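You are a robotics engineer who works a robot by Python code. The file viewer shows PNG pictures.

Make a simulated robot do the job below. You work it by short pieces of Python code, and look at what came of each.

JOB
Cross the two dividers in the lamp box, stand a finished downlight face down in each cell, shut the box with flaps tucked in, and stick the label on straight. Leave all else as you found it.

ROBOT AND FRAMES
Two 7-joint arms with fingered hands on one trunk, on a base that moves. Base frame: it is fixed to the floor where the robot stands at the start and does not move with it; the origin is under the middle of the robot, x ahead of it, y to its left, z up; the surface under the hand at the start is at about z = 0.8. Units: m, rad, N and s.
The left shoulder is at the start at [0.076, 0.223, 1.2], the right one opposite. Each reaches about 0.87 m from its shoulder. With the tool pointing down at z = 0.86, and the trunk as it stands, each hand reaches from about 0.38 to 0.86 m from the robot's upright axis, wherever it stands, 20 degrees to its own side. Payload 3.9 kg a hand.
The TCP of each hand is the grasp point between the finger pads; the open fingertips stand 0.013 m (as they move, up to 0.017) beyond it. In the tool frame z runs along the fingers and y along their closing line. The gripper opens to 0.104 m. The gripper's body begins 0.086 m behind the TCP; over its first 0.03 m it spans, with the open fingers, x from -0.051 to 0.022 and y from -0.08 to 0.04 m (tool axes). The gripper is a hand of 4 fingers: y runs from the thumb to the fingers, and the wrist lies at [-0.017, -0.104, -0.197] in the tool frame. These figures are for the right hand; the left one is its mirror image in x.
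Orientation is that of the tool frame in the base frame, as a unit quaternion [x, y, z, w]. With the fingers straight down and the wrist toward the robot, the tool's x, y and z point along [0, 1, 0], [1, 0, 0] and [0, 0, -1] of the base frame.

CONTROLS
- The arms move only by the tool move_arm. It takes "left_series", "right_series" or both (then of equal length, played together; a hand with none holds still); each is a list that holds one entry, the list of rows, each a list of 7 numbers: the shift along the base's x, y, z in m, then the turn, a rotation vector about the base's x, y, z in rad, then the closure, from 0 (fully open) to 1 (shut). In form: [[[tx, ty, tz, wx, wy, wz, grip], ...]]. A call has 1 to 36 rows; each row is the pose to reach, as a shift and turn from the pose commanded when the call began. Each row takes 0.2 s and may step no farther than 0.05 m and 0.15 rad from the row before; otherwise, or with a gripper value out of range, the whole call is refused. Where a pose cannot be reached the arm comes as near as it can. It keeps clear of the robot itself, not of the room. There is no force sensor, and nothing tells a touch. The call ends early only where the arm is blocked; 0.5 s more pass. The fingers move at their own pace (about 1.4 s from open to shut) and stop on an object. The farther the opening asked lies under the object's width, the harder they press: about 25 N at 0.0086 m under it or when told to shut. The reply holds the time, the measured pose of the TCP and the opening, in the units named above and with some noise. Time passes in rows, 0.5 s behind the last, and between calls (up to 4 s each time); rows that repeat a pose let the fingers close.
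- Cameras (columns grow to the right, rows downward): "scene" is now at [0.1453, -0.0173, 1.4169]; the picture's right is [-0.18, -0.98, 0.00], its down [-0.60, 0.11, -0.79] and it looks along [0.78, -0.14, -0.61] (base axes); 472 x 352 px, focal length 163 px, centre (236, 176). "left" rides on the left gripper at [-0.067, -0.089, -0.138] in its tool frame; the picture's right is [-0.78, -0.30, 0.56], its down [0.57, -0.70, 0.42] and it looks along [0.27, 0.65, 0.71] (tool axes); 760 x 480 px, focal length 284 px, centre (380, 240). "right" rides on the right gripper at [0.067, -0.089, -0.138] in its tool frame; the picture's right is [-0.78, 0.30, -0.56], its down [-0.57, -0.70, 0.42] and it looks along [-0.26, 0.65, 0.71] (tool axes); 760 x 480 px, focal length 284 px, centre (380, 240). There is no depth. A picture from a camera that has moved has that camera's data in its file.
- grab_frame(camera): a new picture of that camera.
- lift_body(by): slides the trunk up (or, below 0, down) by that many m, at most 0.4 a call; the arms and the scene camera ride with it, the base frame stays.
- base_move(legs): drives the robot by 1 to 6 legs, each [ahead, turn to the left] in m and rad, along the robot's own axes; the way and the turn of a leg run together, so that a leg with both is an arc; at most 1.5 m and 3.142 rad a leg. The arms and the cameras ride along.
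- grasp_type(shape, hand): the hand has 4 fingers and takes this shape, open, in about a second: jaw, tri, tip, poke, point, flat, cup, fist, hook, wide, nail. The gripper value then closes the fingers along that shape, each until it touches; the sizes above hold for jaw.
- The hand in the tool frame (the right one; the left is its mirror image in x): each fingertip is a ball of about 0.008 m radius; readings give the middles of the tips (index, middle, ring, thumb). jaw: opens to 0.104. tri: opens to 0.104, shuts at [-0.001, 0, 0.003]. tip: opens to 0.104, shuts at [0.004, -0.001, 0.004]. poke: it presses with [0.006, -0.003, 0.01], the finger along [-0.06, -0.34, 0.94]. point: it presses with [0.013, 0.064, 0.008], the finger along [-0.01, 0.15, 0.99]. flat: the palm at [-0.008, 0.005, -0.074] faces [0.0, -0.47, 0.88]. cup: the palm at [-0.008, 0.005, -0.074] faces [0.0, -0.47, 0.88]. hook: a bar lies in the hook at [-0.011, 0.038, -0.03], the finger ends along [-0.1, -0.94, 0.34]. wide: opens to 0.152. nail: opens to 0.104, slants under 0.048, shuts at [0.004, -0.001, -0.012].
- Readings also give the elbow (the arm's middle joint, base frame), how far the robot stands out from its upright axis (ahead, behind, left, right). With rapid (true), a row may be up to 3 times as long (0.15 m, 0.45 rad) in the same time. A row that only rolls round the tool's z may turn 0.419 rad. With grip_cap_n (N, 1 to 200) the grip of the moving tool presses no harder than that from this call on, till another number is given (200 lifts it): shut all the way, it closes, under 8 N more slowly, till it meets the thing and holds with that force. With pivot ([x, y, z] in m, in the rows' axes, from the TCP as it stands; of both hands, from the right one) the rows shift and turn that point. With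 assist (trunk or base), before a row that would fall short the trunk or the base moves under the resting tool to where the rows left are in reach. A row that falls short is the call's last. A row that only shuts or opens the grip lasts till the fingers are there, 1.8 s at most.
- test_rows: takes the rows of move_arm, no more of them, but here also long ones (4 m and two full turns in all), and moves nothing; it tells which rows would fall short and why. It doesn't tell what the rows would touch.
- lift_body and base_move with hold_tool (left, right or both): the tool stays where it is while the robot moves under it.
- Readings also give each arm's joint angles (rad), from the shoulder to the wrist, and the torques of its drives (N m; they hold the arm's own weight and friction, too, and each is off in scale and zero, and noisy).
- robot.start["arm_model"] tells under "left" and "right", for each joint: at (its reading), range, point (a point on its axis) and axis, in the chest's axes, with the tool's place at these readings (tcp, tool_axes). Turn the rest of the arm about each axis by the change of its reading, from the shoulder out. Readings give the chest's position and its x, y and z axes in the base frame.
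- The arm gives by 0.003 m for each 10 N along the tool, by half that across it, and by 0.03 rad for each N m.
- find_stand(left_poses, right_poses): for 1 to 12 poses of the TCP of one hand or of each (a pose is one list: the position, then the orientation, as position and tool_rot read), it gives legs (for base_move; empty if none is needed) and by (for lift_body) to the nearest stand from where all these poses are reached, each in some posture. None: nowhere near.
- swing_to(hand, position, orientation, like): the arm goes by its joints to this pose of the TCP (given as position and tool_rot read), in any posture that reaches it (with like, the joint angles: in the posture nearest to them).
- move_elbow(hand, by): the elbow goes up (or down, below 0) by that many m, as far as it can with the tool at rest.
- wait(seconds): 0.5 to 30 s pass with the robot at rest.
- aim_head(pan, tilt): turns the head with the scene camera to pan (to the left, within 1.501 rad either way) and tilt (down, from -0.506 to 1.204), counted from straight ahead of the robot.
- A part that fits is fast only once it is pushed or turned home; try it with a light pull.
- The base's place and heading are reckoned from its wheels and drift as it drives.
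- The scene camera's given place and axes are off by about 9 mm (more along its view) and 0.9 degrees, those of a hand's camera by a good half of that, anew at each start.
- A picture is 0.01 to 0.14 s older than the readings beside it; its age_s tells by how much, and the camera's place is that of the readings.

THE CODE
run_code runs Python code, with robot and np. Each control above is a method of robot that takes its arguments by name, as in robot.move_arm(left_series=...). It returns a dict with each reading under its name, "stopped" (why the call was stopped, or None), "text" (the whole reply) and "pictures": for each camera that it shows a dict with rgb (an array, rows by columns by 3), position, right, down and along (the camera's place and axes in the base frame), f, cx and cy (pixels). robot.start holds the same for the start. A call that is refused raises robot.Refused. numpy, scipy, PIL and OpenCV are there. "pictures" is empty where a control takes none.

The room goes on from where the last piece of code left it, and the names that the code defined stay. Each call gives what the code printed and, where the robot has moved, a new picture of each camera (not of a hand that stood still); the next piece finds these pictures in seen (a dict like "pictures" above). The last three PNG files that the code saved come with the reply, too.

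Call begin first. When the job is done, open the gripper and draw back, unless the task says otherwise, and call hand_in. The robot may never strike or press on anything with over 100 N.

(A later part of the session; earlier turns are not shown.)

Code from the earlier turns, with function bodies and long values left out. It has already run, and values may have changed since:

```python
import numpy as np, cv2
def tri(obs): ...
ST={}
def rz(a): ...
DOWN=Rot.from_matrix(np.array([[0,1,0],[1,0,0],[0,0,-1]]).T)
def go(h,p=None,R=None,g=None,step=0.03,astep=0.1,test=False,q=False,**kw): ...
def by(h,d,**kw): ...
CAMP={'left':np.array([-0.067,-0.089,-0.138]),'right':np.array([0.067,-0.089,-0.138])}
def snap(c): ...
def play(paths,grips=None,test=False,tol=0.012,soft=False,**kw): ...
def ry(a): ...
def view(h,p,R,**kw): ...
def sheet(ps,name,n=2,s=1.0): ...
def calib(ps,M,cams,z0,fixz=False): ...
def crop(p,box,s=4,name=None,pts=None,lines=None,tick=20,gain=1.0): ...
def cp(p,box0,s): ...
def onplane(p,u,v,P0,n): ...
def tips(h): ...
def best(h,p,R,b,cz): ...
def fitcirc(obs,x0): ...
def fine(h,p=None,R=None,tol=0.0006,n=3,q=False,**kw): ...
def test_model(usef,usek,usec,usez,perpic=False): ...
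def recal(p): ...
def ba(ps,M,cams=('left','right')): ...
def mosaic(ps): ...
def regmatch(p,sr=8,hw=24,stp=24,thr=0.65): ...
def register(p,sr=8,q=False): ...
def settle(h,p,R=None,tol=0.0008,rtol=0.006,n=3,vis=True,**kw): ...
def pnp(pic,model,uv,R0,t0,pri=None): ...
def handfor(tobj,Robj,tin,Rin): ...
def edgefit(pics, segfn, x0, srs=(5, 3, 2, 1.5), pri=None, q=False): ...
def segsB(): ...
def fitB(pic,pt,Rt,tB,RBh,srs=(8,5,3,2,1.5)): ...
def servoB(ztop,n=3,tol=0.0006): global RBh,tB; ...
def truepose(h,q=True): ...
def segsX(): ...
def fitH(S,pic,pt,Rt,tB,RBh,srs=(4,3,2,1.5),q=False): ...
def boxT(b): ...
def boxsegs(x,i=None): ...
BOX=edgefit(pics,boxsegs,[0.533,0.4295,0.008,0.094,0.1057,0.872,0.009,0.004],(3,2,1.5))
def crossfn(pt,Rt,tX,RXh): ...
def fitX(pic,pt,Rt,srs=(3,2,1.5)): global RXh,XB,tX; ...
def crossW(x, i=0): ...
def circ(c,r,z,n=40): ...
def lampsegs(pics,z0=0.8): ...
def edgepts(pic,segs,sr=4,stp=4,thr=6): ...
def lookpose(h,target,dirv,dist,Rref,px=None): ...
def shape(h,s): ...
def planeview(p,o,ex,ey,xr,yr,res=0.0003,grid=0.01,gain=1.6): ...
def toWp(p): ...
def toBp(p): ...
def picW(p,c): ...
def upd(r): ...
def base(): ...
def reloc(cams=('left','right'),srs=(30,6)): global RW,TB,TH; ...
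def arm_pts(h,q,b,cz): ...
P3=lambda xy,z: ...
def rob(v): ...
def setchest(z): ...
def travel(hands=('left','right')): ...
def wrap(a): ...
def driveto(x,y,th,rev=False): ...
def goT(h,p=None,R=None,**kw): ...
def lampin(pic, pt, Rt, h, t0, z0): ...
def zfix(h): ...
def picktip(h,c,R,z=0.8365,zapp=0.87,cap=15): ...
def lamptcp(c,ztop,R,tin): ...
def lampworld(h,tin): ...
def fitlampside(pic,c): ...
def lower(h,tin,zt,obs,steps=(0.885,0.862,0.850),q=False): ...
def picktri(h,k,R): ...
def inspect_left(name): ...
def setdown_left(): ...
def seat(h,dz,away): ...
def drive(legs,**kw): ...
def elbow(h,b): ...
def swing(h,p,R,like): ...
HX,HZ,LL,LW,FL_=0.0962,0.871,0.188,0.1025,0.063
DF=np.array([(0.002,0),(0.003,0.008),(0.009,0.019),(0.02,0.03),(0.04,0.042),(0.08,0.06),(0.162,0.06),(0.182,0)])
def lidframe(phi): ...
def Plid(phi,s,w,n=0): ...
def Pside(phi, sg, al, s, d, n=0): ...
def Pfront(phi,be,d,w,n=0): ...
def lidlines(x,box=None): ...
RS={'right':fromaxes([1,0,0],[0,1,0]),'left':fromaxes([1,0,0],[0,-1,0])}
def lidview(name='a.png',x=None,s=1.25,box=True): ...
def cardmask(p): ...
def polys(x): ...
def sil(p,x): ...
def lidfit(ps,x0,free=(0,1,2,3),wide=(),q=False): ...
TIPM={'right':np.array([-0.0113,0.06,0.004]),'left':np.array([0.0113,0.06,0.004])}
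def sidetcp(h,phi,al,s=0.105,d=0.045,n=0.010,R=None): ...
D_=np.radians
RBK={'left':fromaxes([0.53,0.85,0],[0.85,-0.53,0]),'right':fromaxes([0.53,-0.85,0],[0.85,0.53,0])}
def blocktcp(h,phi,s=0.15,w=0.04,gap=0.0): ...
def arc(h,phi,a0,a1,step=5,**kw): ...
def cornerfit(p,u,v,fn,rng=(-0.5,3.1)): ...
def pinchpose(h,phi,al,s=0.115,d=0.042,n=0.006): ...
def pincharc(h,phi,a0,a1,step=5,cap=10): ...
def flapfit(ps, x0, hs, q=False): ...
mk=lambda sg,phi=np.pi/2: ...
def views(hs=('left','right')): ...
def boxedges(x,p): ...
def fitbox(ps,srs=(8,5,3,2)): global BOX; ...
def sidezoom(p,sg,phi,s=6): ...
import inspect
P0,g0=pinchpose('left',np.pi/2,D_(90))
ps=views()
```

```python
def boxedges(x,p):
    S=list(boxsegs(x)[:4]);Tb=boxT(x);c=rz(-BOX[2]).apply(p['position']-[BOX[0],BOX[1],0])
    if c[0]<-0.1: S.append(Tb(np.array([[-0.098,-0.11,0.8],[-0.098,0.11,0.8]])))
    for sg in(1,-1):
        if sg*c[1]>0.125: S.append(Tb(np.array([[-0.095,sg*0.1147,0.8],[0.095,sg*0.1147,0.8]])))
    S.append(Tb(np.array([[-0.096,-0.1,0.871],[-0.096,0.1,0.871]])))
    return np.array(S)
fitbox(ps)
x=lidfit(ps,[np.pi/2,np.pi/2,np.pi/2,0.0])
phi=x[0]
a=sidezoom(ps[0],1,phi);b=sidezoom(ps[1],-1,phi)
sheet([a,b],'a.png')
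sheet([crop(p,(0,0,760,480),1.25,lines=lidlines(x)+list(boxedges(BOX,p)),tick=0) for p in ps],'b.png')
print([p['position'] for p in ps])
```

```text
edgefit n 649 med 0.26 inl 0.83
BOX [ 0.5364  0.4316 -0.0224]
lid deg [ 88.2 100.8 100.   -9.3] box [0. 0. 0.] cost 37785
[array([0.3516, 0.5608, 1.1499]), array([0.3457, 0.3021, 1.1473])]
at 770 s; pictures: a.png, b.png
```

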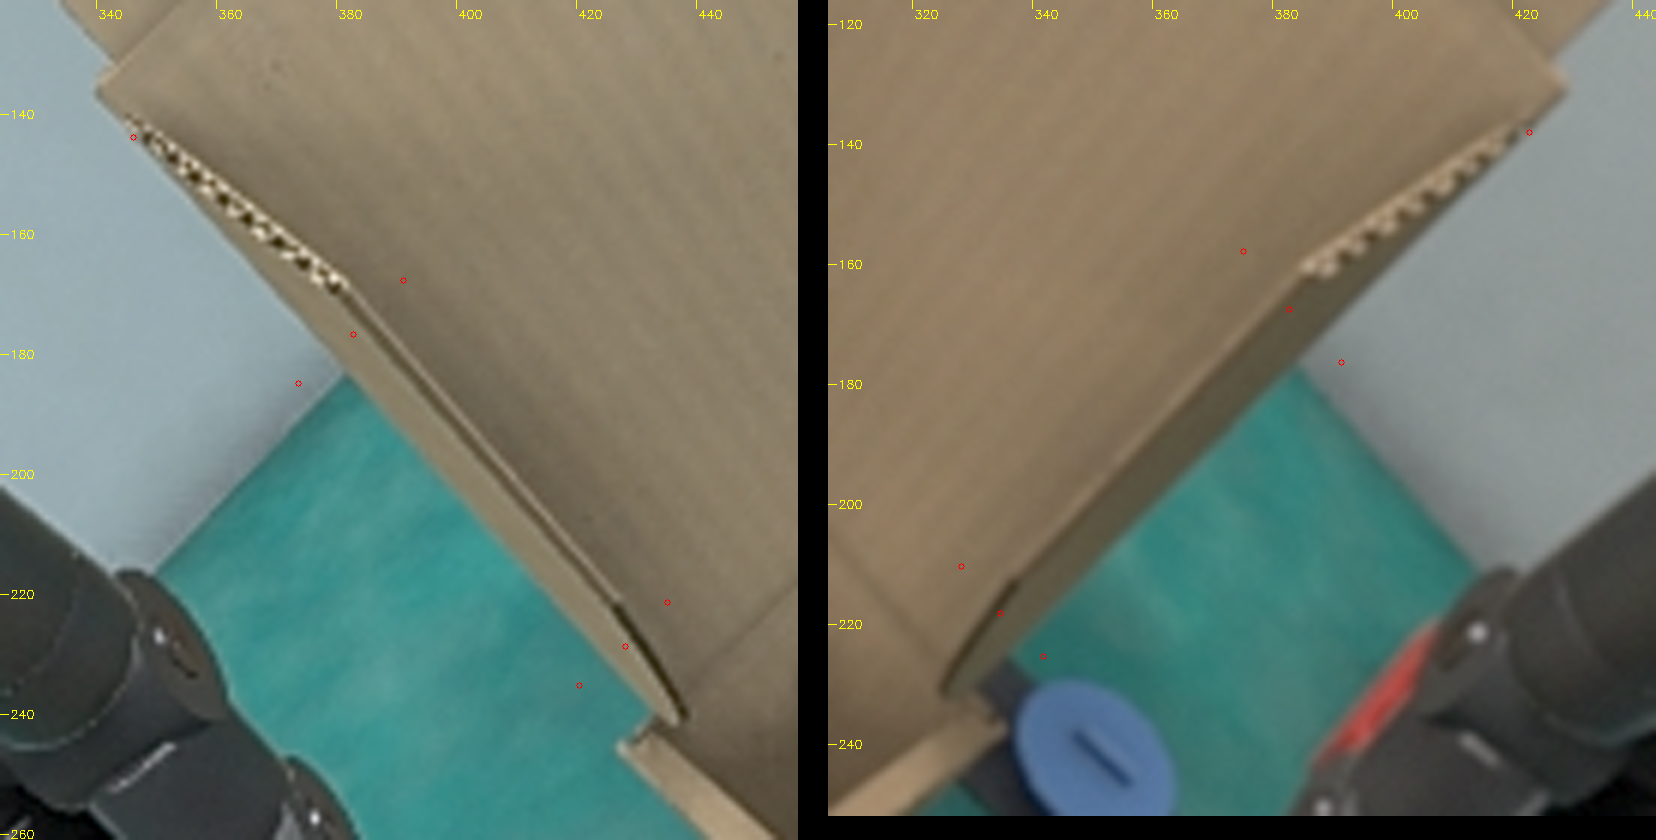

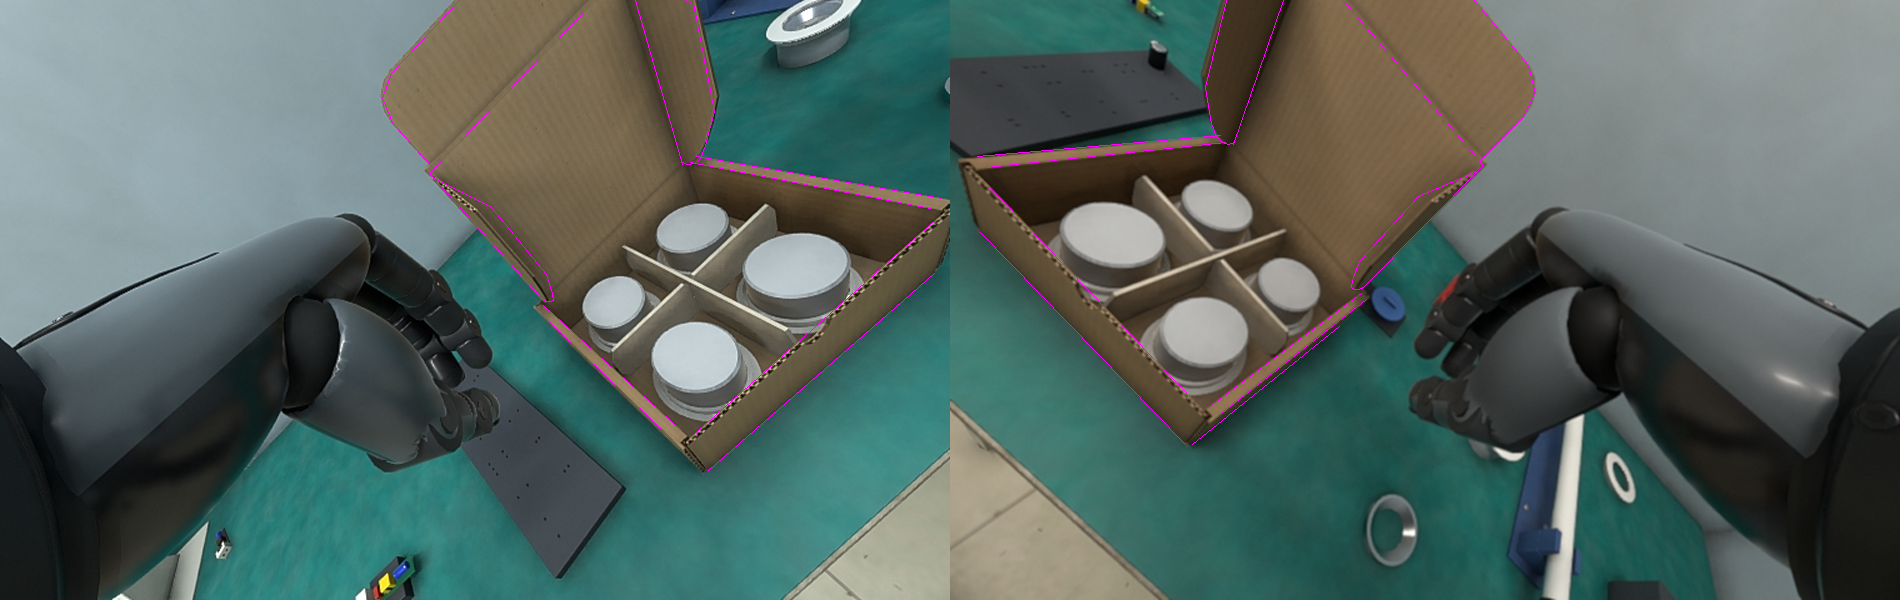

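```python
PT={'right':np.array([0.013,0.064,0.0]),'left':np.array([-0.013,0.064,0.0])}  # ball centre of index in 'point'
def bracetcp(phi,s,w,gap=0.0,R=None):
    R=RBK['right'] if R is None else R
    return boxT(BOX)(Plid(phi,s,w,0.008+gap))-R.apply(PT['right'])
def fronttcp(h,phi,be,d=0.047,w=0.04,n=0.008,R=DOWN):
    return boxT(BOX)(Pfront(phi,be,d,w,n))-R.apply(TIPM[h])
phi=np.pi/2
print(bracetcp(phi,0.14,-0.015))
print(go('right',bracetcp(phi,0.14,-0.015),RBK['right'],test=True))
for b in (0,45,90,110):
    p=fronttcp('left',phi,D_(b));print(b,p,go('left',p,DOWN,test=True)[:300])
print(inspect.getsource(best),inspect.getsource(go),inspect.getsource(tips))
print(ST['left_joints'] if 'left_joints' in ST else ST.keys())
```

```text
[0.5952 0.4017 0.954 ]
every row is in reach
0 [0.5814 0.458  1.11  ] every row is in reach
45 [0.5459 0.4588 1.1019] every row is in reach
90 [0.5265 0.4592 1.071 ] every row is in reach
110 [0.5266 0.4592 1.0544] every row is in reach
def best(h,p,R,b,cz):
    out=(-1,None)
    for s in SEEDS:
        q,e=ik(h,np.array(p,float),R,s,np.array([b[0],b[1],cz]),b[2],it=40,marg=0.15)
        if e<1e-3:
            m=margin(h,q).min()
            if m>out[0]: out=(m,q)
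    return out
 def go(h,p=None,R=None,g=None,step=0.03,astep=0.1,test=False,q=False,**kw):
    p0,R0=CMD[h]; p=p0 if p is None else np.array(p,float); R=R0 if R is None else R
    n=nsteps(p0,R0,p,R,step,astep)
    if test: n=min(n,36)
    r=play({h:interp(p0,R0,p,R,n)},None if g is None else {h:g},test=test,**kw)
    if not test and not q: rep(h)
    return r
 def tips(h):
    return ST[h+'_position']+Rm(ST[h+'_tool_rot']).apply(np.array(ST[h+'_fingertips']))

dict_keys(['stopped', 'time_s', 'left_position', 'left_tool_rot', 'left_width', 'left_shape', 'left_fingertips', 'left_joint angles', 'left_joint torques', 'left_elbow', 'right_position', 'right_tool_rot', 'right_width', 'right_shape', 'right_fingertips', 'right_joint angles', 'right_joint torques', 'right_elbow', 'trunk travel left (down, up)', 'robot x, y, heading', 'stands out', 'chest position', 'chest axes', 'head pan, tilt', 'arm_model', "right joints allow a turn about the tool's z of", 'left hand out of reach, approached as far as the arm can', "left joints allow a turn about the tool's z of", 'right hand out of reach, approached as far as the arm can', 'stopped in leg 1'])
at 770 s; pictures: scene
```

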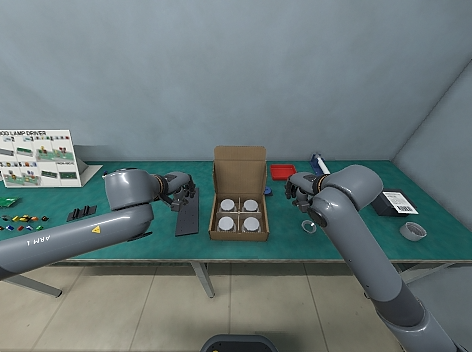

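```python
x=lidfit(ps,[np.pi/2,D_(90.5),D_(90.5),0.0],free=(0,3));phi=x[0]
shape('right','point')
print(ST['right_fingertips'])
goT('right',np.array([0.48,0.39,1.02]),RBK['right'],g=0.0,astep=0.08)
goT('right',bracetcp(np.pi/2,0.14,-0.012,gap=0.025),RBK['right'],step=0.015)
print(ST['right_fingertips'],tips('right'),ST['right_joint angles'])
```

```text
lid deg [92.9 90.5 90.5  8.6] box [0. 0. 0.] cost 37909
[[0.013, 0.0664, -0.003], [-0.0104, -0.0069, -0.0534], [-0.0306, -0.0108, -0.0557], [0.0212, 0.0332, -0.0288]]
[[0.013, 0.0632, -0.0003], [-0.0117, -0.0068, -0.0554], [-0.0301, -0.0103, -0.0622], [0.0196, 0.0295, -0.0262]] [[0.5994 0.4169 1.008 ]
 [0.5175 0.3922 0.973 ]
 [0.5096 0.3739 0.9738]
 [0.5608 0.4235 0.9902]] [0.089, 0.222, -0.684, 1.517, -1.723, -0.744, 1.902]
at 777 s; pictures: scene, right
```

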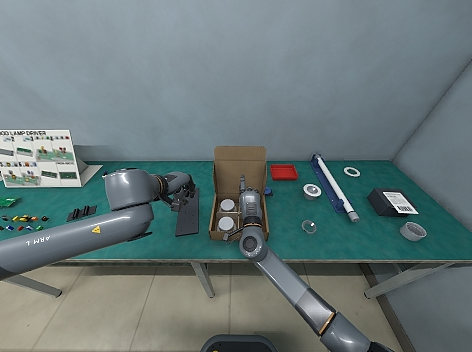

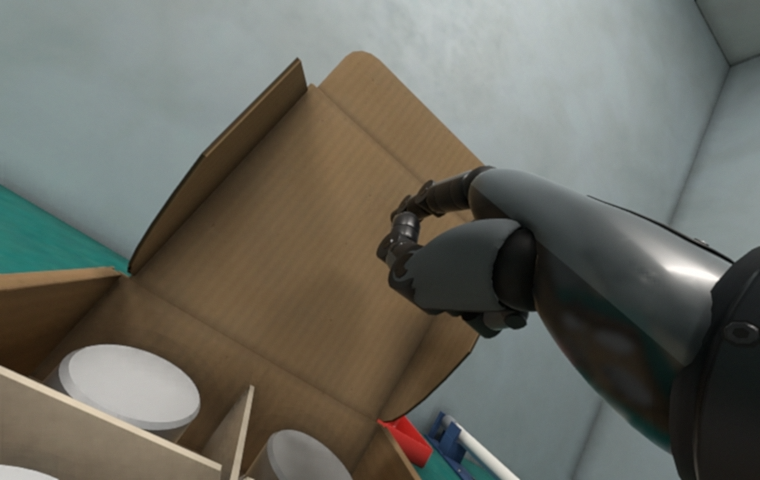

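```python
phi=D_(91)
goT('right',bracetcp(phi,0.14,-0.008,gap=0.001),RBK['right'],step=0.006)
goT('left',np.array([0.50,0.58,1.17]),DOWN,g=0.0)
p=fronttcp('left',phi,0,w=0.035,n=0.028)
goT('left',np.r_[p[:2],1.17],DOWN)
goT('left',p,DOWN,step=0.012)
print(tips('left'),tips('right')[0],ST['left_joint angles'])
```

```text
[[0.665  0.439  1.1053]
 [0.666  0.4625 1.1045]
 [0.6653 0.4868 1.1088]
 [0.5461 0.4515 1.109 ]] [0.6264 0.4199 1.008 ] [1.222, 0.71, -1.011, 1.787, 0.812, -1.525, 1.216]
at 783 s; pictures: scene, right, left
```

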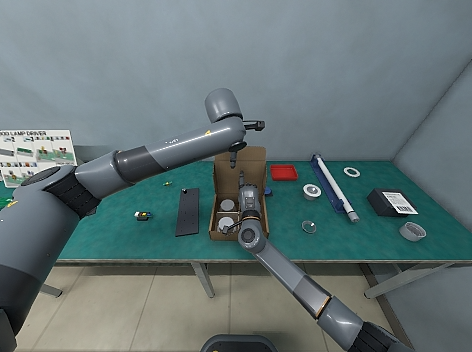

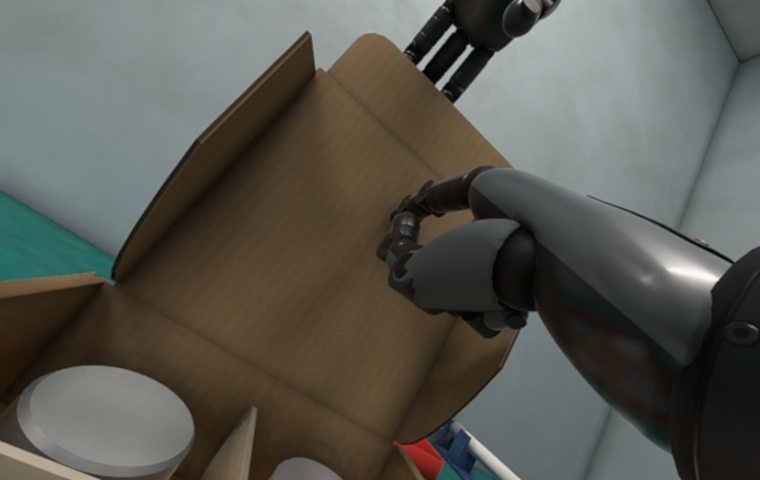

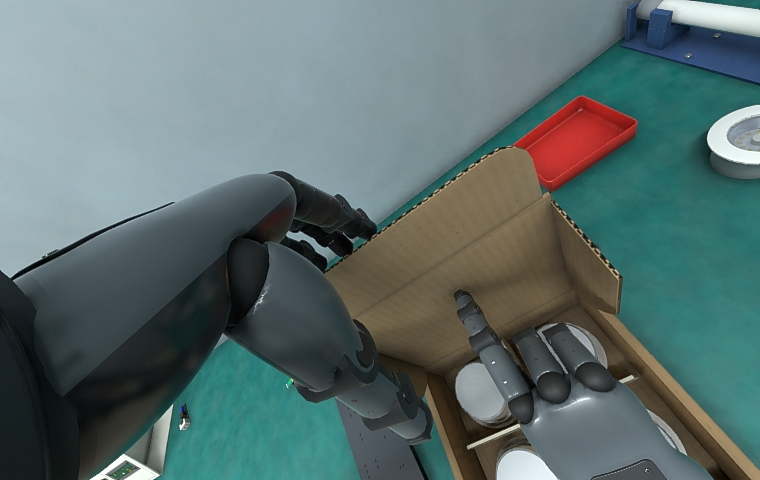

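```python
def farc(h,phi,b0,b1,step=5,**kw):
    n=int(np.ceil(abs(b1-b0)/step));pl_=[(fronttcp(h,phi,D_(a),**kw),DOWN) for a in np.linspace(b0,b1,n+1)[1:]]
    return play({h:pl_})
goT('left',fronttcp('left',phi,0,w=0.03),DOWN,step=0.005)
farc('left',phi,0,50,w=0.03)
print(tips('left'),tips('right')[0])
```

```text
[[0.6022 0.436  1.0968]
 [0.608  0.4593 1.0966]
 [0.6086 0.4824 1.1007]
 [0.4864 0.4479 1.0995]] [0.6213 0.4209 1.0065]
at 787 s; pictures: scene, right, left
```

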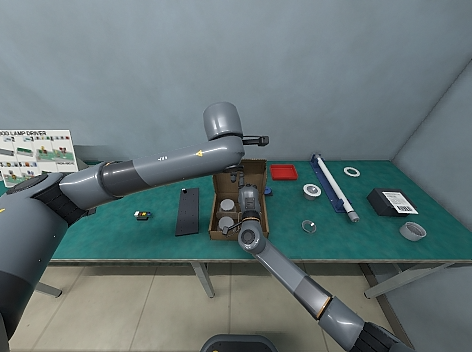

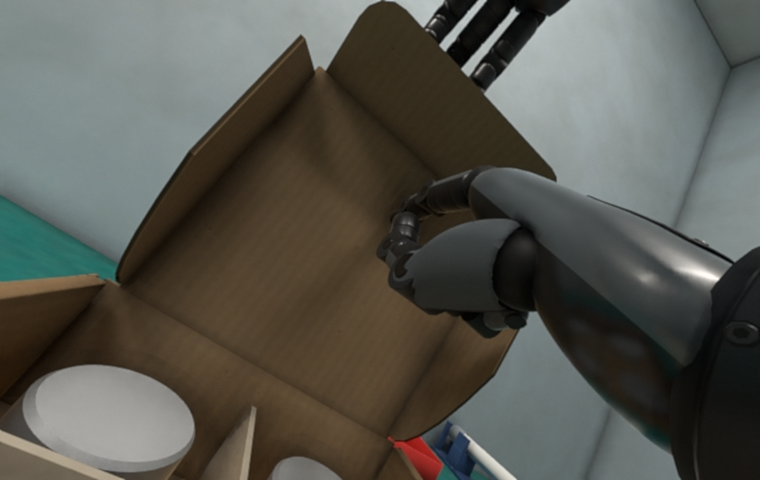

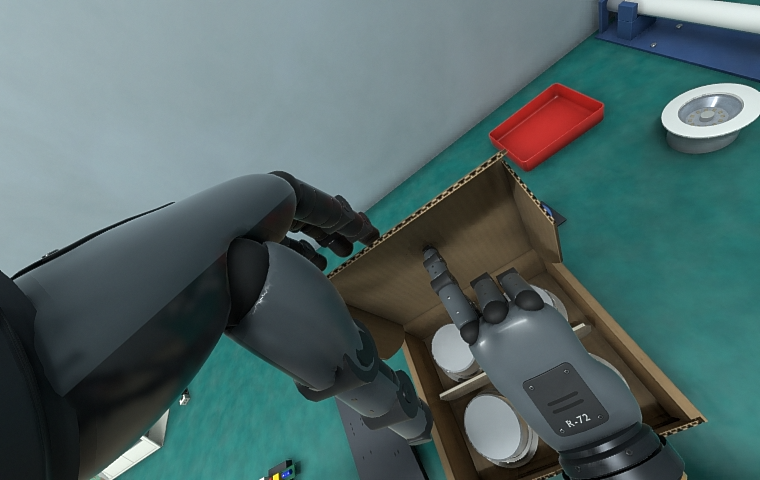

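```python
farc('left',phi,50,100,w=0.03)
print(tips('left'),tips('right')[0],ST['left_joint angles'])
```

```text
[[0.574  0.4374 1.0597]
 [0.5923 0.4592 1.0636]
 [0.5901 0.4824 1.0662]
 [0.4679 0.4479 1.0641]] [0.6249 0.4204 1.0068] [1.093, 0.784, -1.066, 2.082, 0.696, -1.593, 1.398]
at 790 s; pictures: scene, right, left
```

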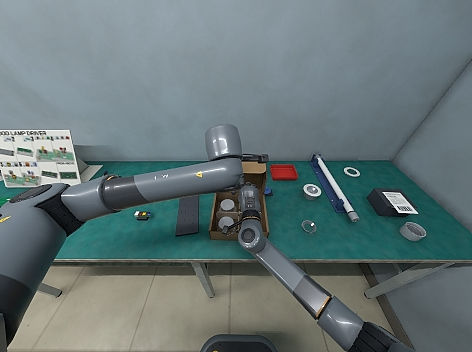

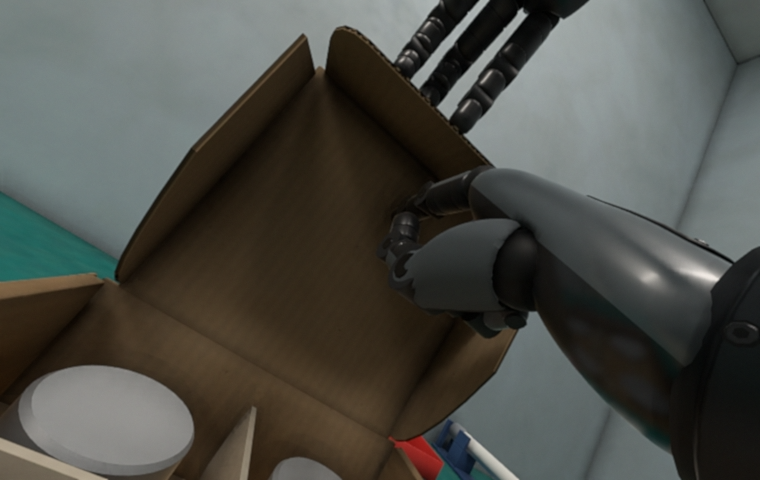

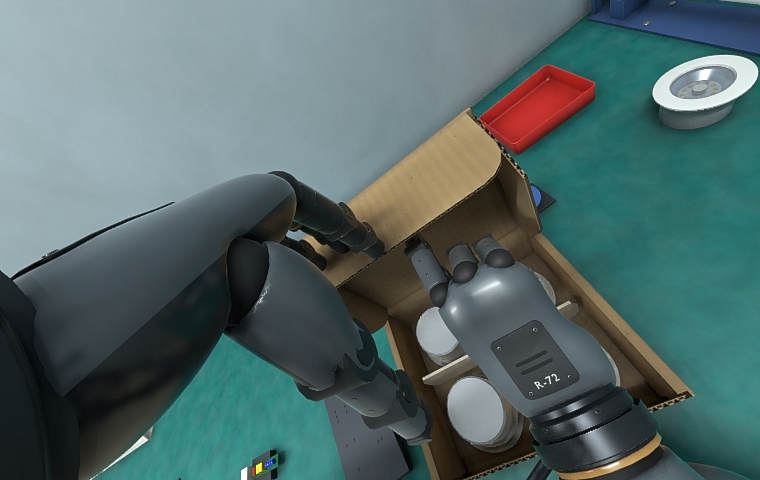

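```python
farc('left',phi,100,50,step=8,w=0.03,n=0.010)
by('left',[0,0,0.05])
goT('right',bracetcp(phi,0.13,-0.008,gap=0.12),RBK['right'],step=0.02)
shape('right','jaw')
goT('left',np.array([0.50,0.60,1.15]),DOWN)
ps=views()
fitbox(ps)
x=lidfit(ps,[np.pi/2,D_(90.5),D_(90.5),D_(60)],free=(0,3));phi=x[0]
sheet([crop(p,(0,0,760,480),1.25,lines=lidlines(x)+list(boxedges(BOX,p)),tick=0) for p in ps],'b.png')
```

```text
left pos [0.5481 0.4501 1.1511] err mm [ 0.5  1.4 -0.3] roterr [-0.003  0.002 -0.003] w 0.1038 t 792.4
edgefit n 647 med 0.22 inl 0.79
BOX [ 0.537   0.4317 -0.0187]
lid deg [92.1 90.5 90.5 60. ] box [0. 0. 0.] cost 39493
at 803 s; pictures: scene, right, left, b.png
```

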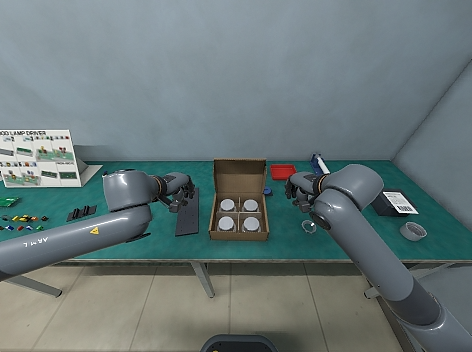

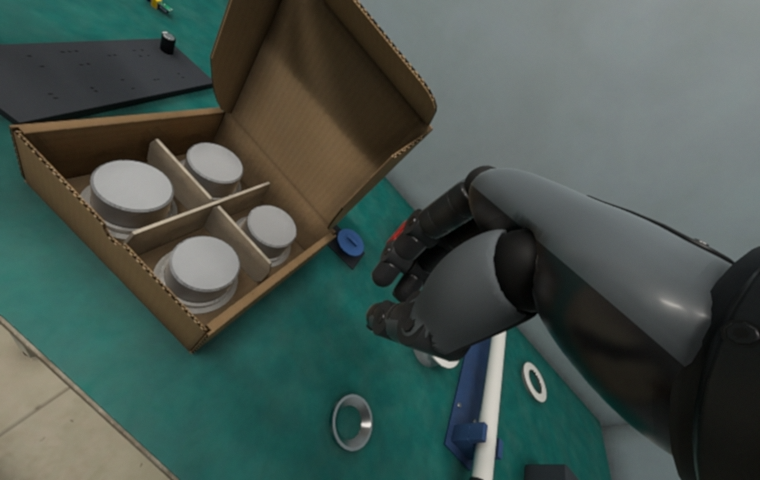

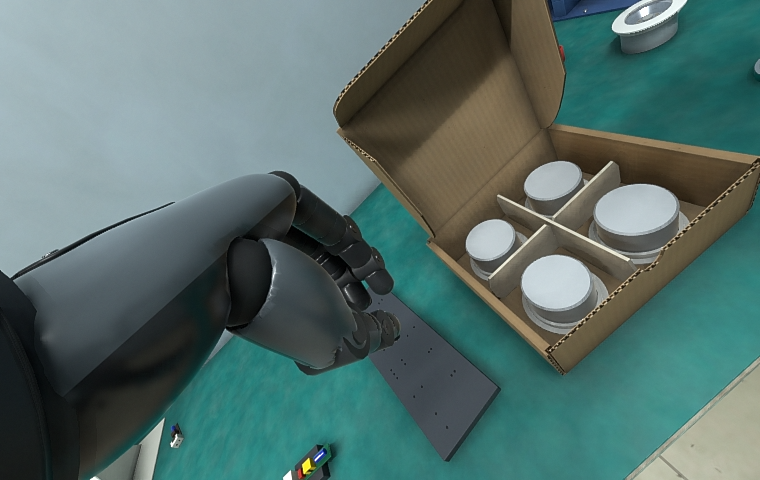

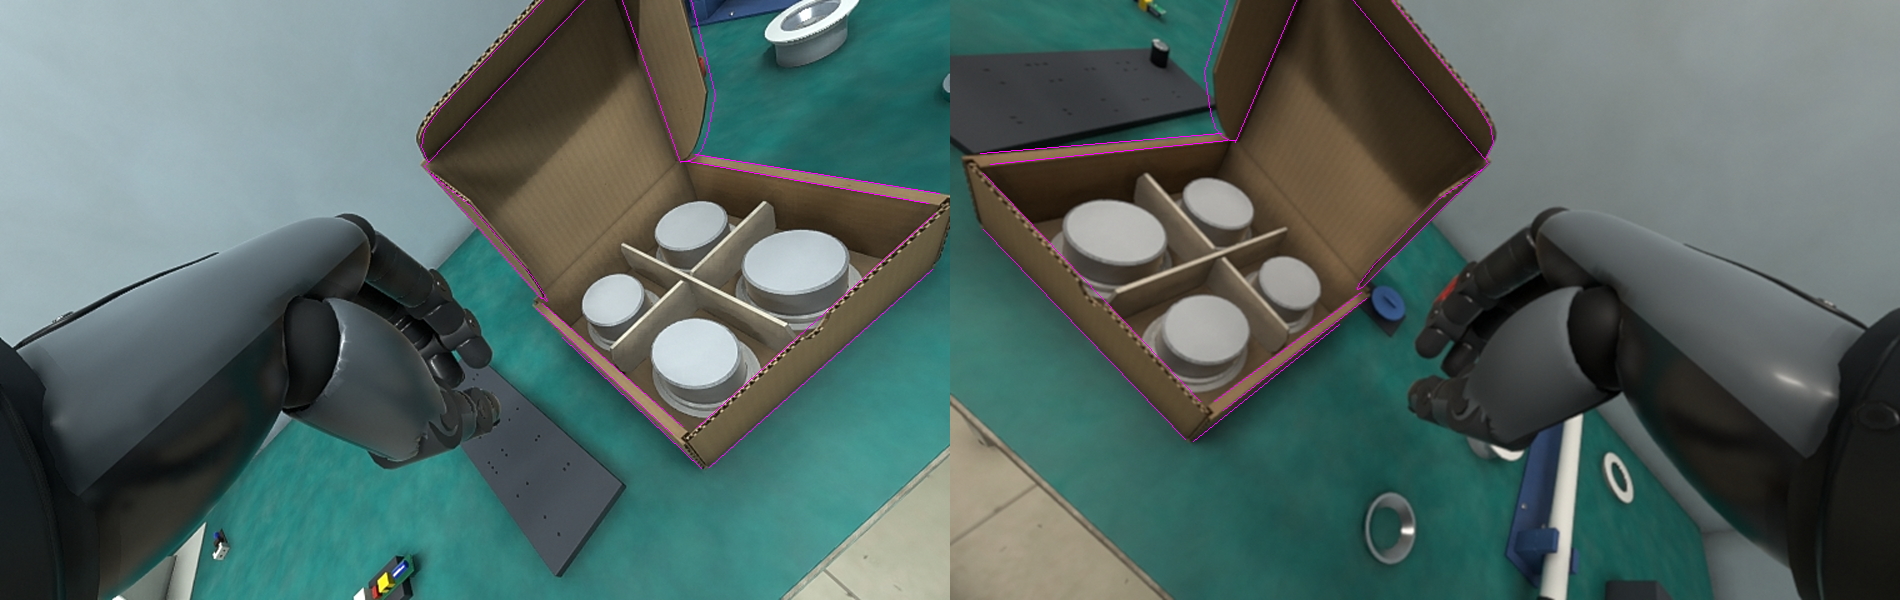

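```python
print(DF)
L=lidlines(x)
sheet([crop(ps[0],(325,100,455,260),5,lines=L,gain=1.5),crop(ps[1],(315,100,445,260),5,lines=L,gain=1.5)],'a.png')
sheet([crop(ps[0],(480,0,610,150),5,lines=L,gain=1.5),crop(ps[1],(180,0,310,150),5,lines=L,gain=1.5)],'b.png')
```

```text
[[0.002 0.   ]
 [0.003 0.008]
 [0.009 0.019]
 [0.02  0.03 ]
 [0.04  0.042]
 [0.08  0.06 ]
 [0.162 0.06 ]
 [0.182 0.   ]]
at 803 s; pictures: a.png, b.png
```

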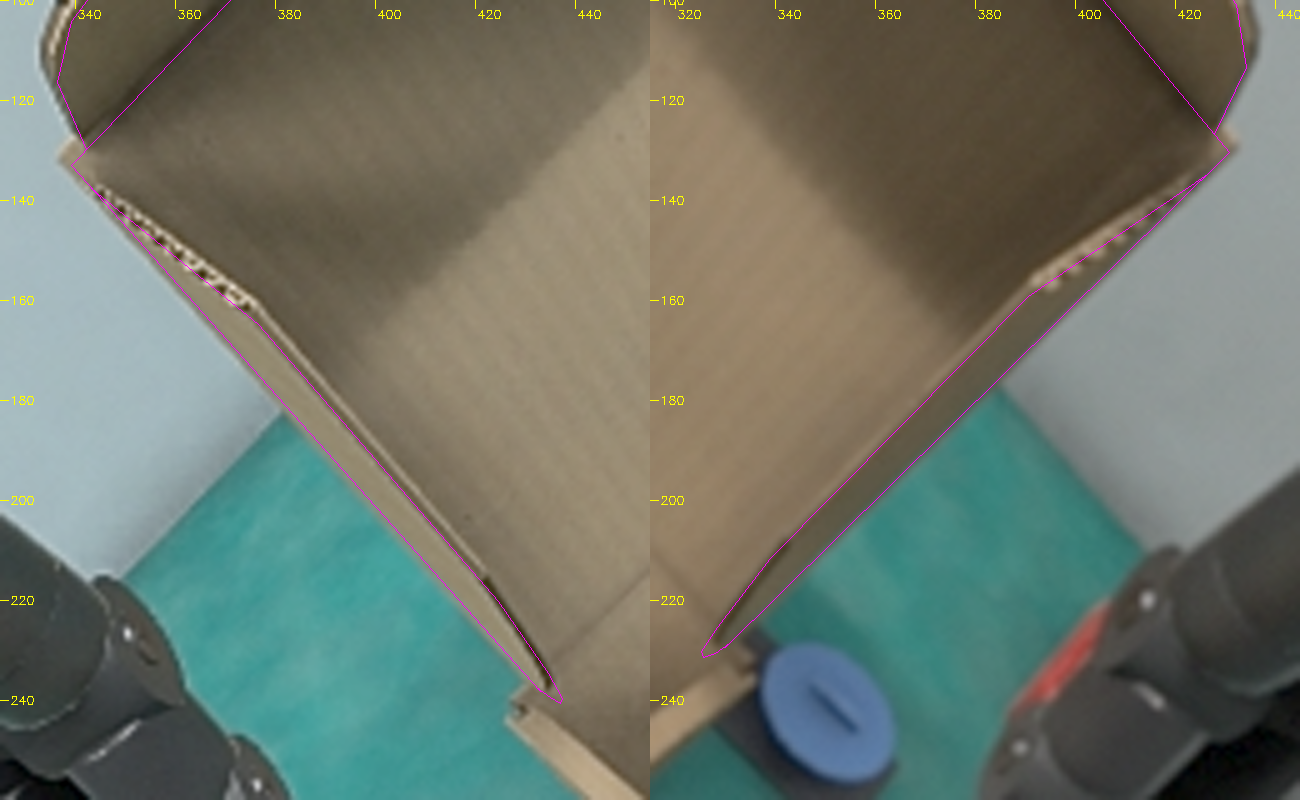

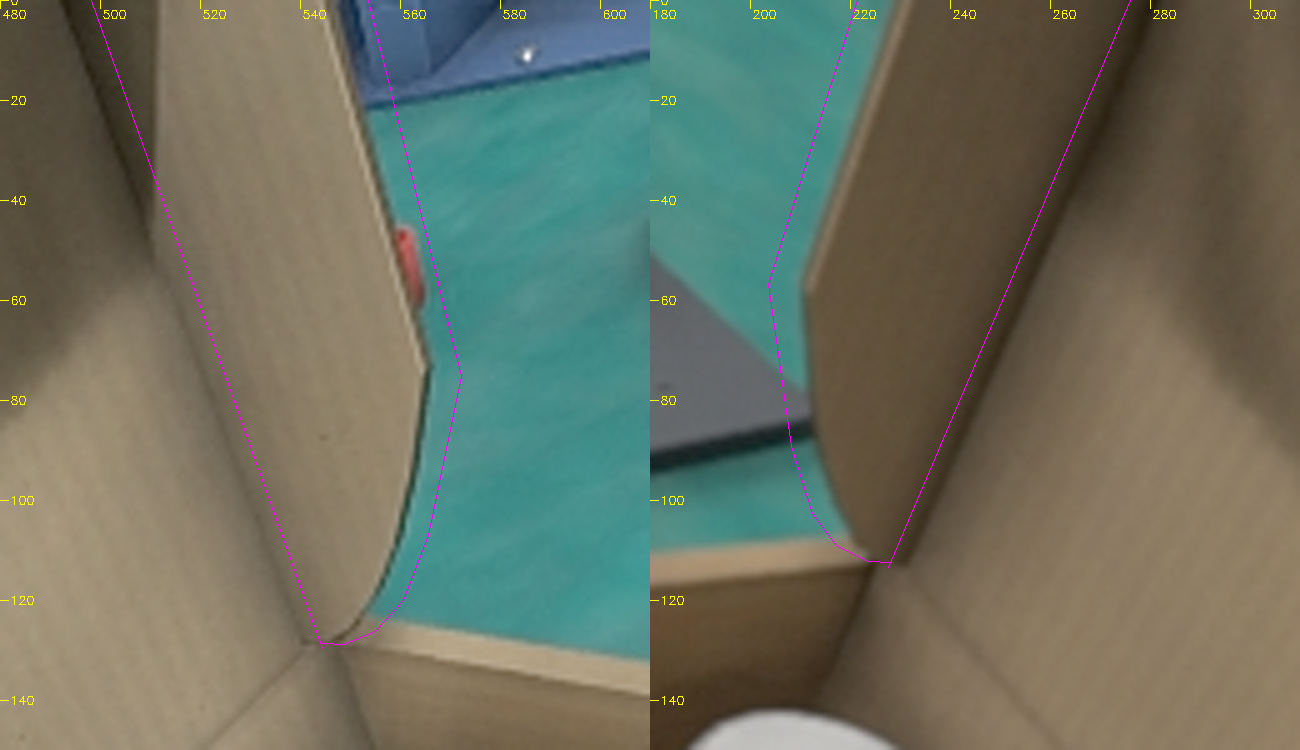

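```python
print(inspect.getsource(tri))
def toloc(X): return rz(-BOX[2]).apply(np.array(X)-[BOX[0],BOX[1],0])
for a,b in [((565.3,73.5),(342.5,208.5)),((422,215.5),(211,58))]:
    r=tri([(ps[0],a),(ps[1],b)]) if 'for' in inspect.getsource(tri) and inspect.getsource(tri).split('\n')[0].count(',')==0 else None
    print(r)
    X=r[0] if isinstance(r,tuple) else r
    if X is not None: print(toloc(X))
```

```text
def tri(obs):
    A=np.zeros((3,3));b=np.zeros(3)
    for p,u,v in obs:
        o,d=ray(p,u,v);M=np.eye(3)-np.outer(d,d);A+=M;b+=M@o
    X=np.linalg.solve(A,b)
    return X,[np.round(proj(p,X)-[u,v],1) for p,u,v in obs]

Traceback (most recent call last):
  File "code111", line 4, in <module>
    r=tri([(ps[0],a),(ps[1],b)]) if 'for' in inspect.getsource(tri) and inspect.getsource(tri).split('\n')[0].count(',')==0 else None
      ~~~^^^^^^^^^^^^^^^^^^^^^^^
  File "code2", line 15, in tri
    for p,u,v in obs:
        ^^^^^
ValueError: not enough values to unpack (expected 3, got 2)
at 803 s; pictures: none, as the robot has not moved
```

```python
for a,b in [((565.3,73.5),(342.5,208.5)),((422,215.5),(211,58))]:
    X,e=tri([(ps[0],*a),(ps[1],*b)]);print(toloc(X),e)
print(Pside(x[0],1,D_(90.5),0.08,0.06))
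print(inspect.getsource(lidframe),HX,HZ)
```

```text
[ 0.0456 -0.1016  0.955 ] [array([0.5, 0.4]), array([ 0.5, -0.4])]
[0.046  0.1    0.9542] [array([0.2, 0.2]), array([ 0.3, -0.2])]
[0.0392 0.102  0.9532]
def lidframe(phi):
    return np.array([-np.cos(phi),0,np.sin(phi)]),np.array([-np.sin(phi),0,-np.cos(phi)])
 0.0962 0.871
at 803 s; pictures: none, as the robot has not moved
```

```python
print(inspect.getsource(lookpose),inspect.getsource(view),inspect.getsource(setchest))
def Rlid(el): return rz(BOX[2])*ry(-el)*DOWN
def pushpose(phi,a,el=0.0,n=0.009,w=0.0):
    # open jaw, finger tips on the lid's outer face
    R=Rlid(el);F=boxT(BOX)(Plid(phi,LL-a,w,-n))
    return F-R.apply([0,0.06,0.004]),R
def tuckpose(phi,be,a=0.035,d=0.034,n=0.008,nt=0.008):
    F=Plid(phi,LL-a,0,-n);T=Pfront(phi,be,d,0,nt);v=F-T;el=np.arctan2(v[2],v[0]);R=Rlid(el)
    g=float(np.clip(1-(np.linalg.norm(v)-0.016)/0.104,0,1))
    return boxT(BOX)((F+T)/2)-R.apply([0,0,0.004]),R,g,el
for ph,a in[(92,0.015),(60,0.035),(35,0.035)]:
    p,R=pushpose(D_(ph),a);print(ph,p,go('right',p,R,test=True)[:250],best('right',p,R,base(),ST['chest position'][2]))
for ph,be in[(35,57),(35,105),(14,105)]:
    p,R,g,el=tuckpose(D_(ph),D_(be));print(ph,be,p,g,np.degrees(el),go('right',p,R,test=True)[:250],best('right',p,R,base(),ST['chest position'][2]))
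print(ST['chest position'],ST['trunk travel left (down, up)'])
```

```text
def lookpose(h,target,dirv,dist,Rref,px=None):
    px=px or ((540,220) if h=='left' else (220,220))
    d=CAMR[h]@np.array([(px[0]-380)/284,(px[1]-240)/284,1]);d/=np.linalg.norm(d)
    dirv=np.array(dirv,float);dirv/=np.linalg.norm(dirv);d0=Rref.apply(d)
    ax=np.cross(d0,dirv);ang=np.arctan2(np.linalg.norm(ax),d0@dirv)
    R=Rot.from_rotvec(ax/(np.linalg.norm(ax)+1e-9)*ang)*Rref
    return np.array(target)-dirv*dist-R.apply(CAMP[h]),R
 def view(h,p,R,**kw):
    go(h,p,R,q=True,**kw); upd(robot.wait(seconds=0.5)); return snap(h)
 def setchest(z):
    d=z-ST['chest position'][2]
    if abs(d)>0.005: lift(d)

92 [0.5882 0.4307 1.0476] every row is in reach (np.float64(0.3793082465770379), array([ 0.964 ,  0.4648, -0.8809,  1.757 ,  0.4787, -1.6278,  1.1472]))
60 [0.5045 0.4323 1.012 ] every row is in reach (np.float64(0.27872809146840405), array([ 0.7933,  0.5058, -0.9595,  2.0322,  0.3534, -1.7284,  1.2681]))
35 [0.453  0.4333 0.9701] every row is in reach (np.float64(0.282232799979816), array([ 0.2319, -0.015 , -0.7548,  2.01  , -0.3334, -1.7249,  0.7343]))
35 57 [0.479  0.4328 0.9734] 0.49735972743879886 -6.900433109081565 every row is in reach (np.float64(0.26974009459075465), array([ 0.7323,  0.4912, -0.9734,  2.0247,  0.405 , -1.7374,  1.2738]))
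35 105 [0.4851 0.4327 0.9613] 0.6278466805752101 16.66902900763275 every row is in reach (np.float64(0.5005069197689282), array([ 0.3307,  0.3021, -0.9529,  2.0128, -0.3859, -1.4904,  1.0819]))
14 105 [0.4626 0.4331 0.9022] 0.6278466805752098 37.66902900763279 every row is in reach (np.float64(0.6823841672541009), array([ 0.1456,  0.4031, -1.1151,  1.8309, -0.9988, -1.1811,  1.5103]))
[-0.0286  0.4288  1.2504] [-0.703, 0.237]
at 803 s; pictures: scene
```

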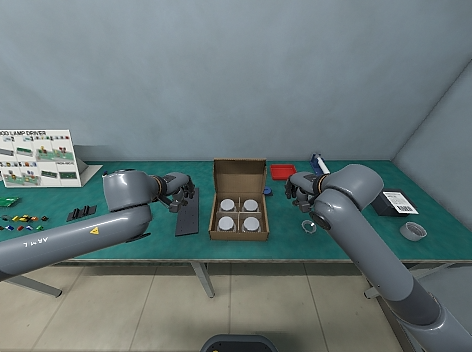

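```python
for dirv,Rref in [((0.15,-1,-0.5),DOWN),((0.15,-1,-0.5),RS['left']),((0.1,-1,-0.3),RS['left']),((0.1,-1,-0.3),rz(-0.5)*ry(-0.8)*DOWN)]:
  for px in[(540,220),(600,260)]:
    p,R=lookpose('left',(0.48,0.45,0.90),dirv,0.30,Rref,px)
    print(p,np.round(R.as_matrix().T,2).tolist(),p+R.apply(CAMP['left']),p+R.apply([0.017,-0.104,-0.197]),best('left',p,R,base(),ST['chest position'][2]))
```

```text
[0.5092 0.6286 0.8958] [[0.34, 0.62, -0.71], [0.9, -0.42, 0.08], [-0.25, -0.67, -0.7]] [0.4401 0.7159 1.033 ] [0.4704 0.8141 1.0141] (np.float64(0.8416485966182237), array([ 0.1797,  0.8033, -0.2221,  1.6716,  1.6947, -1.0388, -0.1205]))
[0.5272 0.6414 0.8985] [[0.22, 0.66, -0.72], [0.97, -0.23, 0.09], [-0.1, -0.72, -0.69]] [0.4401 0.7159 1.033 ] [0.4502 0.8178 1.0121] (np.float64(0.779652941089388), array([ 0.085 ,  0.4905,  0.0393,  1.7336,  1.3351, -1.1416,  0.003 ]))
[0.463  0.6291 0.8808] [[-0.14, 0.59, -0.8], [0.92, -0.22, -0.32], [-0.36, -0.78, -0.51]] [0.4401 0.7159 1.033 ] [0.4363 0.8154 1.0013] (np.float64(0.7437914341862841), array([ 0.0505,  0.7688, -0.1661,  1.7695,  1.5697, -1.1456,  0.3942]))
[0.4933 0.6457 0.8798] [[-0.11, 0.63, -0.77], [0.98, -0.08, -0.21], [-0.19, -0.77, -0.61]] [0.4401 0.7159 1.033 ] [0.427  0.8164 1.0078] (np.float64(0.7087259009299258), array([ 0.0073,  0.5078,  0.0177,  1.8045,  1.2385, -1.2037,  0.3729]))
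[0.4751 0.6242 0.8511] [[-0.07, 0.45, -0.89], [0.92, -0.32, -0.23], [-0.39, -0.83, -0.4]] [0.4514 0.736  0.9858] [0.4551 0.8289 0.9382] (np.float64(0.8147783028817479), array([ 0.1425,  0.6766, -0.178 ,  1.4908,  1.7655, -1.1924,  0.0979]))
[0.5049 0.6387 0.8484] [[-0.06, 0.5, -0.86], [0.98, -0.16, -0.15], [-0.21, -0.85, -0.48]] [0.4514 0.736  0.9858] [0.4447 0.8315 0.9439] (np.float64(0.9650104341483636), array([ 0.0996,  0.68  , -0.161 ,  1.5483,  1.6807, -1.0091,  0.1237]))
[0.5611 0.6088 0.9312] [[0.91, 0.35, -0.21], [0.4, -0.64, 0.66], [0.1, -0.69, -0.72]] [0.4514 0.736  0.9858] [0.5166 0.8162 1.0013] (np.float64(0.7713849309804726), array([ 0.3478,  0.7186, -0.1917,  1.4027,  2.091 , -1.1348, -1.1812]))
[0.5753 0.6156 0.9488] [[0.86, 0.42, -0.28], [0.47, -0.48, 0.74], [0.17, -0.77, -0.61]] [0.4514 0.736  0.9858] [0.5065 0.8247 0.9871] (np.float64(0.8087465334913921), array([ 0.2865,  0.505 ,  0.0678,  1.4065,  1.9426, -1.1984, -1.0924]))
at 803 s; pictures: none, as the robot has not moved
```

```python
SV=lookpose('left',(0.48,0.45,0.905),(0.12,-1,-0.5),0.31,DOWN,(540,220))
goT('left',SV[0]+[0,0,0.08],SV[1],g=0.9,astep=0.08)
goT('left',*SV,step=0.015)
p,R=pushpose(D_(92),0.015,n=0.028)
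goT('right',np.array([0.50,0.27,1.14]),R,g=0.0)
goT('right',np.r_[p[:2],1.14],R)
goT('right',p,R,step=0.012)
print(tips('right'),ST['right_joint angles'])
```

```text
[[0.6638 0.4403 1.0416]
 [0.666  0.4168 1.0409]
 [0.6663 0.3931 1.0464]
 [0.5456 0.4277 1.0473]] [1.019, 0.469, -0.899, 1.669, 0.534, -1.592, 1.093]
at 814 s; pictures: scene, right, left
```

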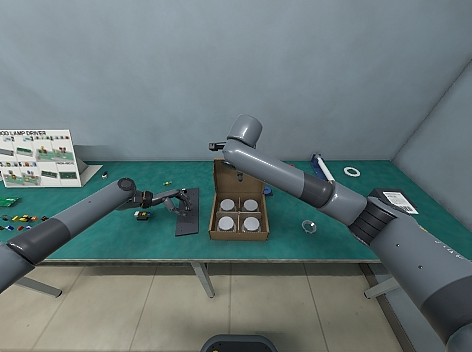

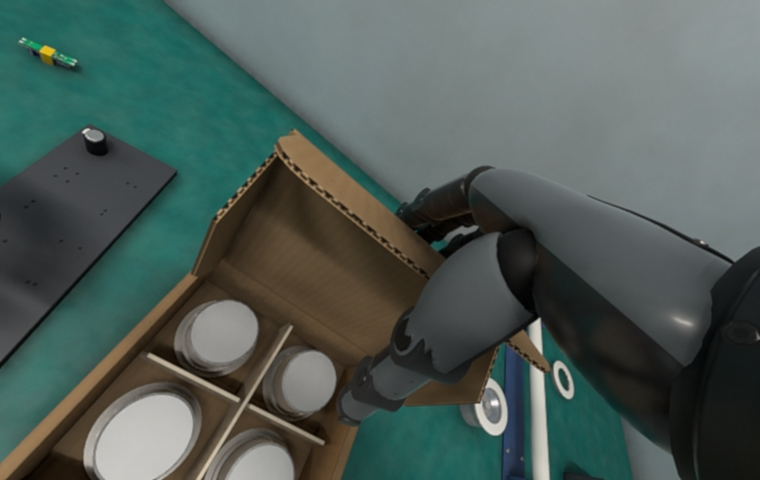

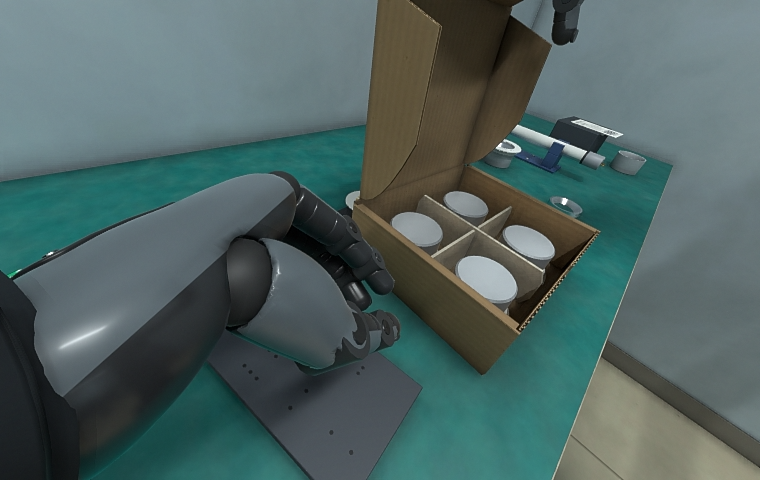

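```python
def aof(ph): return float(np.interp(ph,[60,92],[0.035,0.015]))
def lidpush(p0,p1,step=2.5,el=0):
    n=int(np.ceil(abs(p1-p0)/step))
    play({'right':[pushpose(D_(a),aof(a),el) for a in np.linspace(p0,p1,n+1)[1:]]},{'right':0.0})
goT('right',*pushpose(D_(92),0.015),step=0.006)
lidpush(92,55)
print(tips('right'))
pl=register(snap('left'))
crop(pl,(330,20,630,390),3,'a.png',gain=1.3,lines=lidlines([D_(55),np.pi/2,np.pi/2,D_(57)])+list(boxedges(BOX,pl)))
```

```text
[[0.552  0.4401 0.9999]
 [0.5522 0.4166 1.0001]
 [0.5533 0.393  1.0044]
 [0.4325 0.4272 1.0051]]
reg n 11 dp mm [0.3 0.1 0.8] med 0.16
at 819 s; pictures: scene, right, a.png
```

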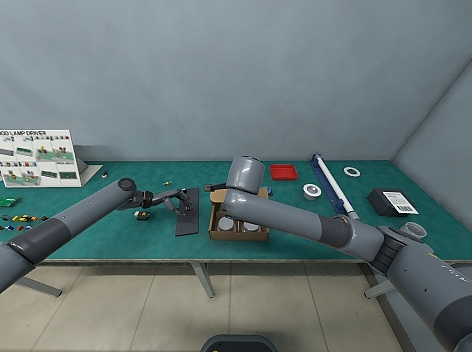

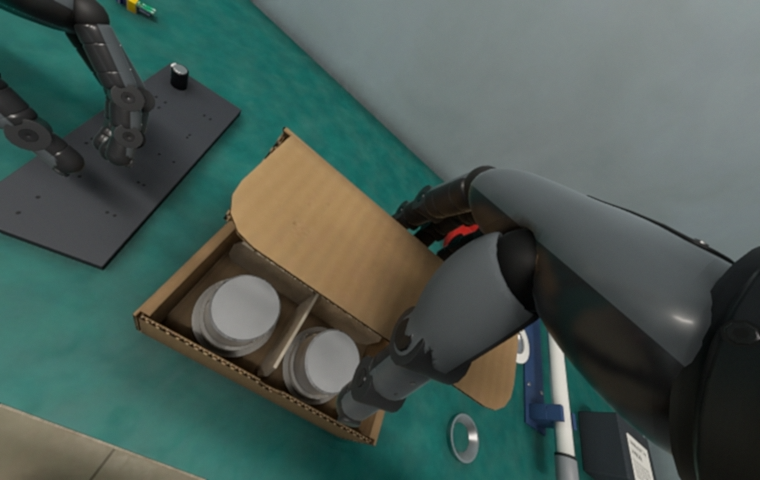

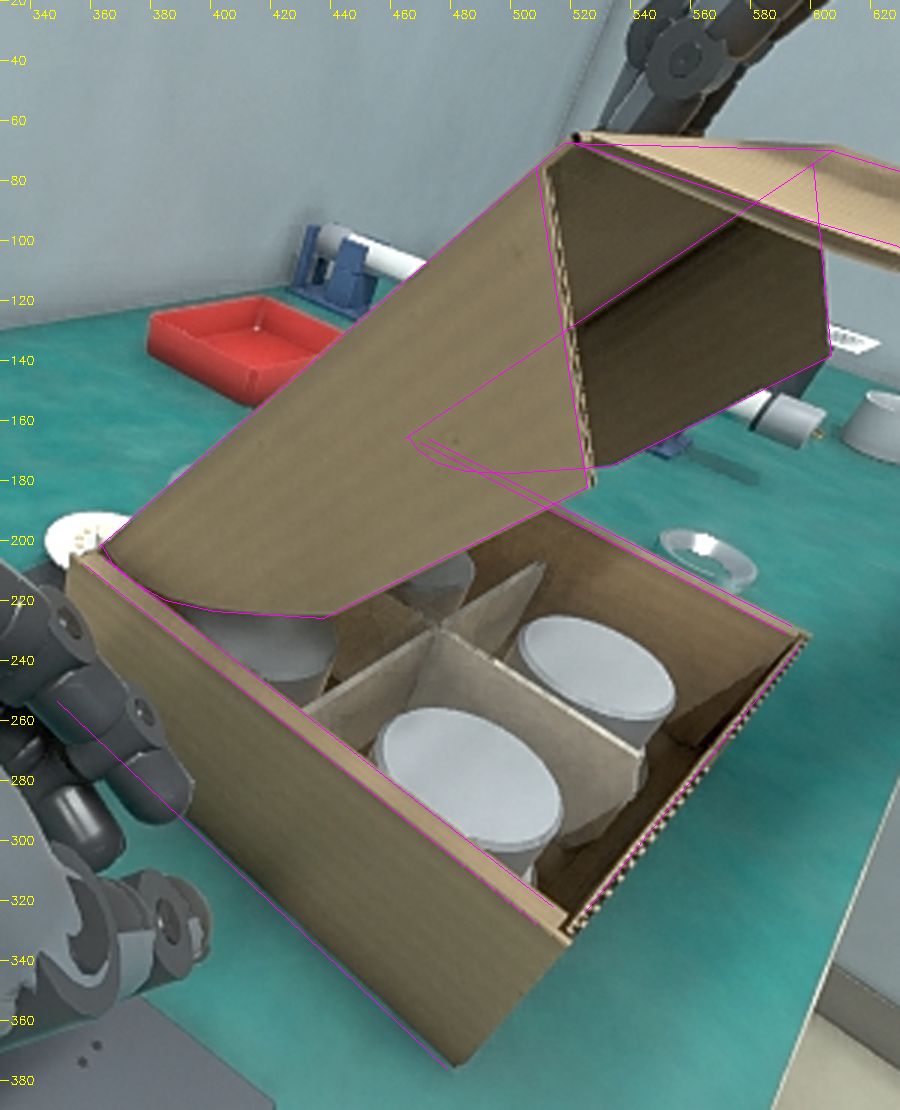

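```python
lidpush(55,33,step=2)
print(tips('right'))
pl=register(snap('left'))
crop(pl,(340,60,700,390),3,'a.png',gain=1.3,lines=lidlines([D_(33),np.pi/2,np.pi/2,D_(57)])+list(boxedges(BOX,pl)))
```

```text
[[0.4961 0.4395 0.9598]
 [0.5096 0.4174 0.9609]
 [0.5103 0.394  0.9658]
 [0.3895 0.4284 0.9666]]
reg n 11 dp mm [ 0.  -0.   0.5] med 0.15
at 822 s; pictures: scene, right, a.png
```

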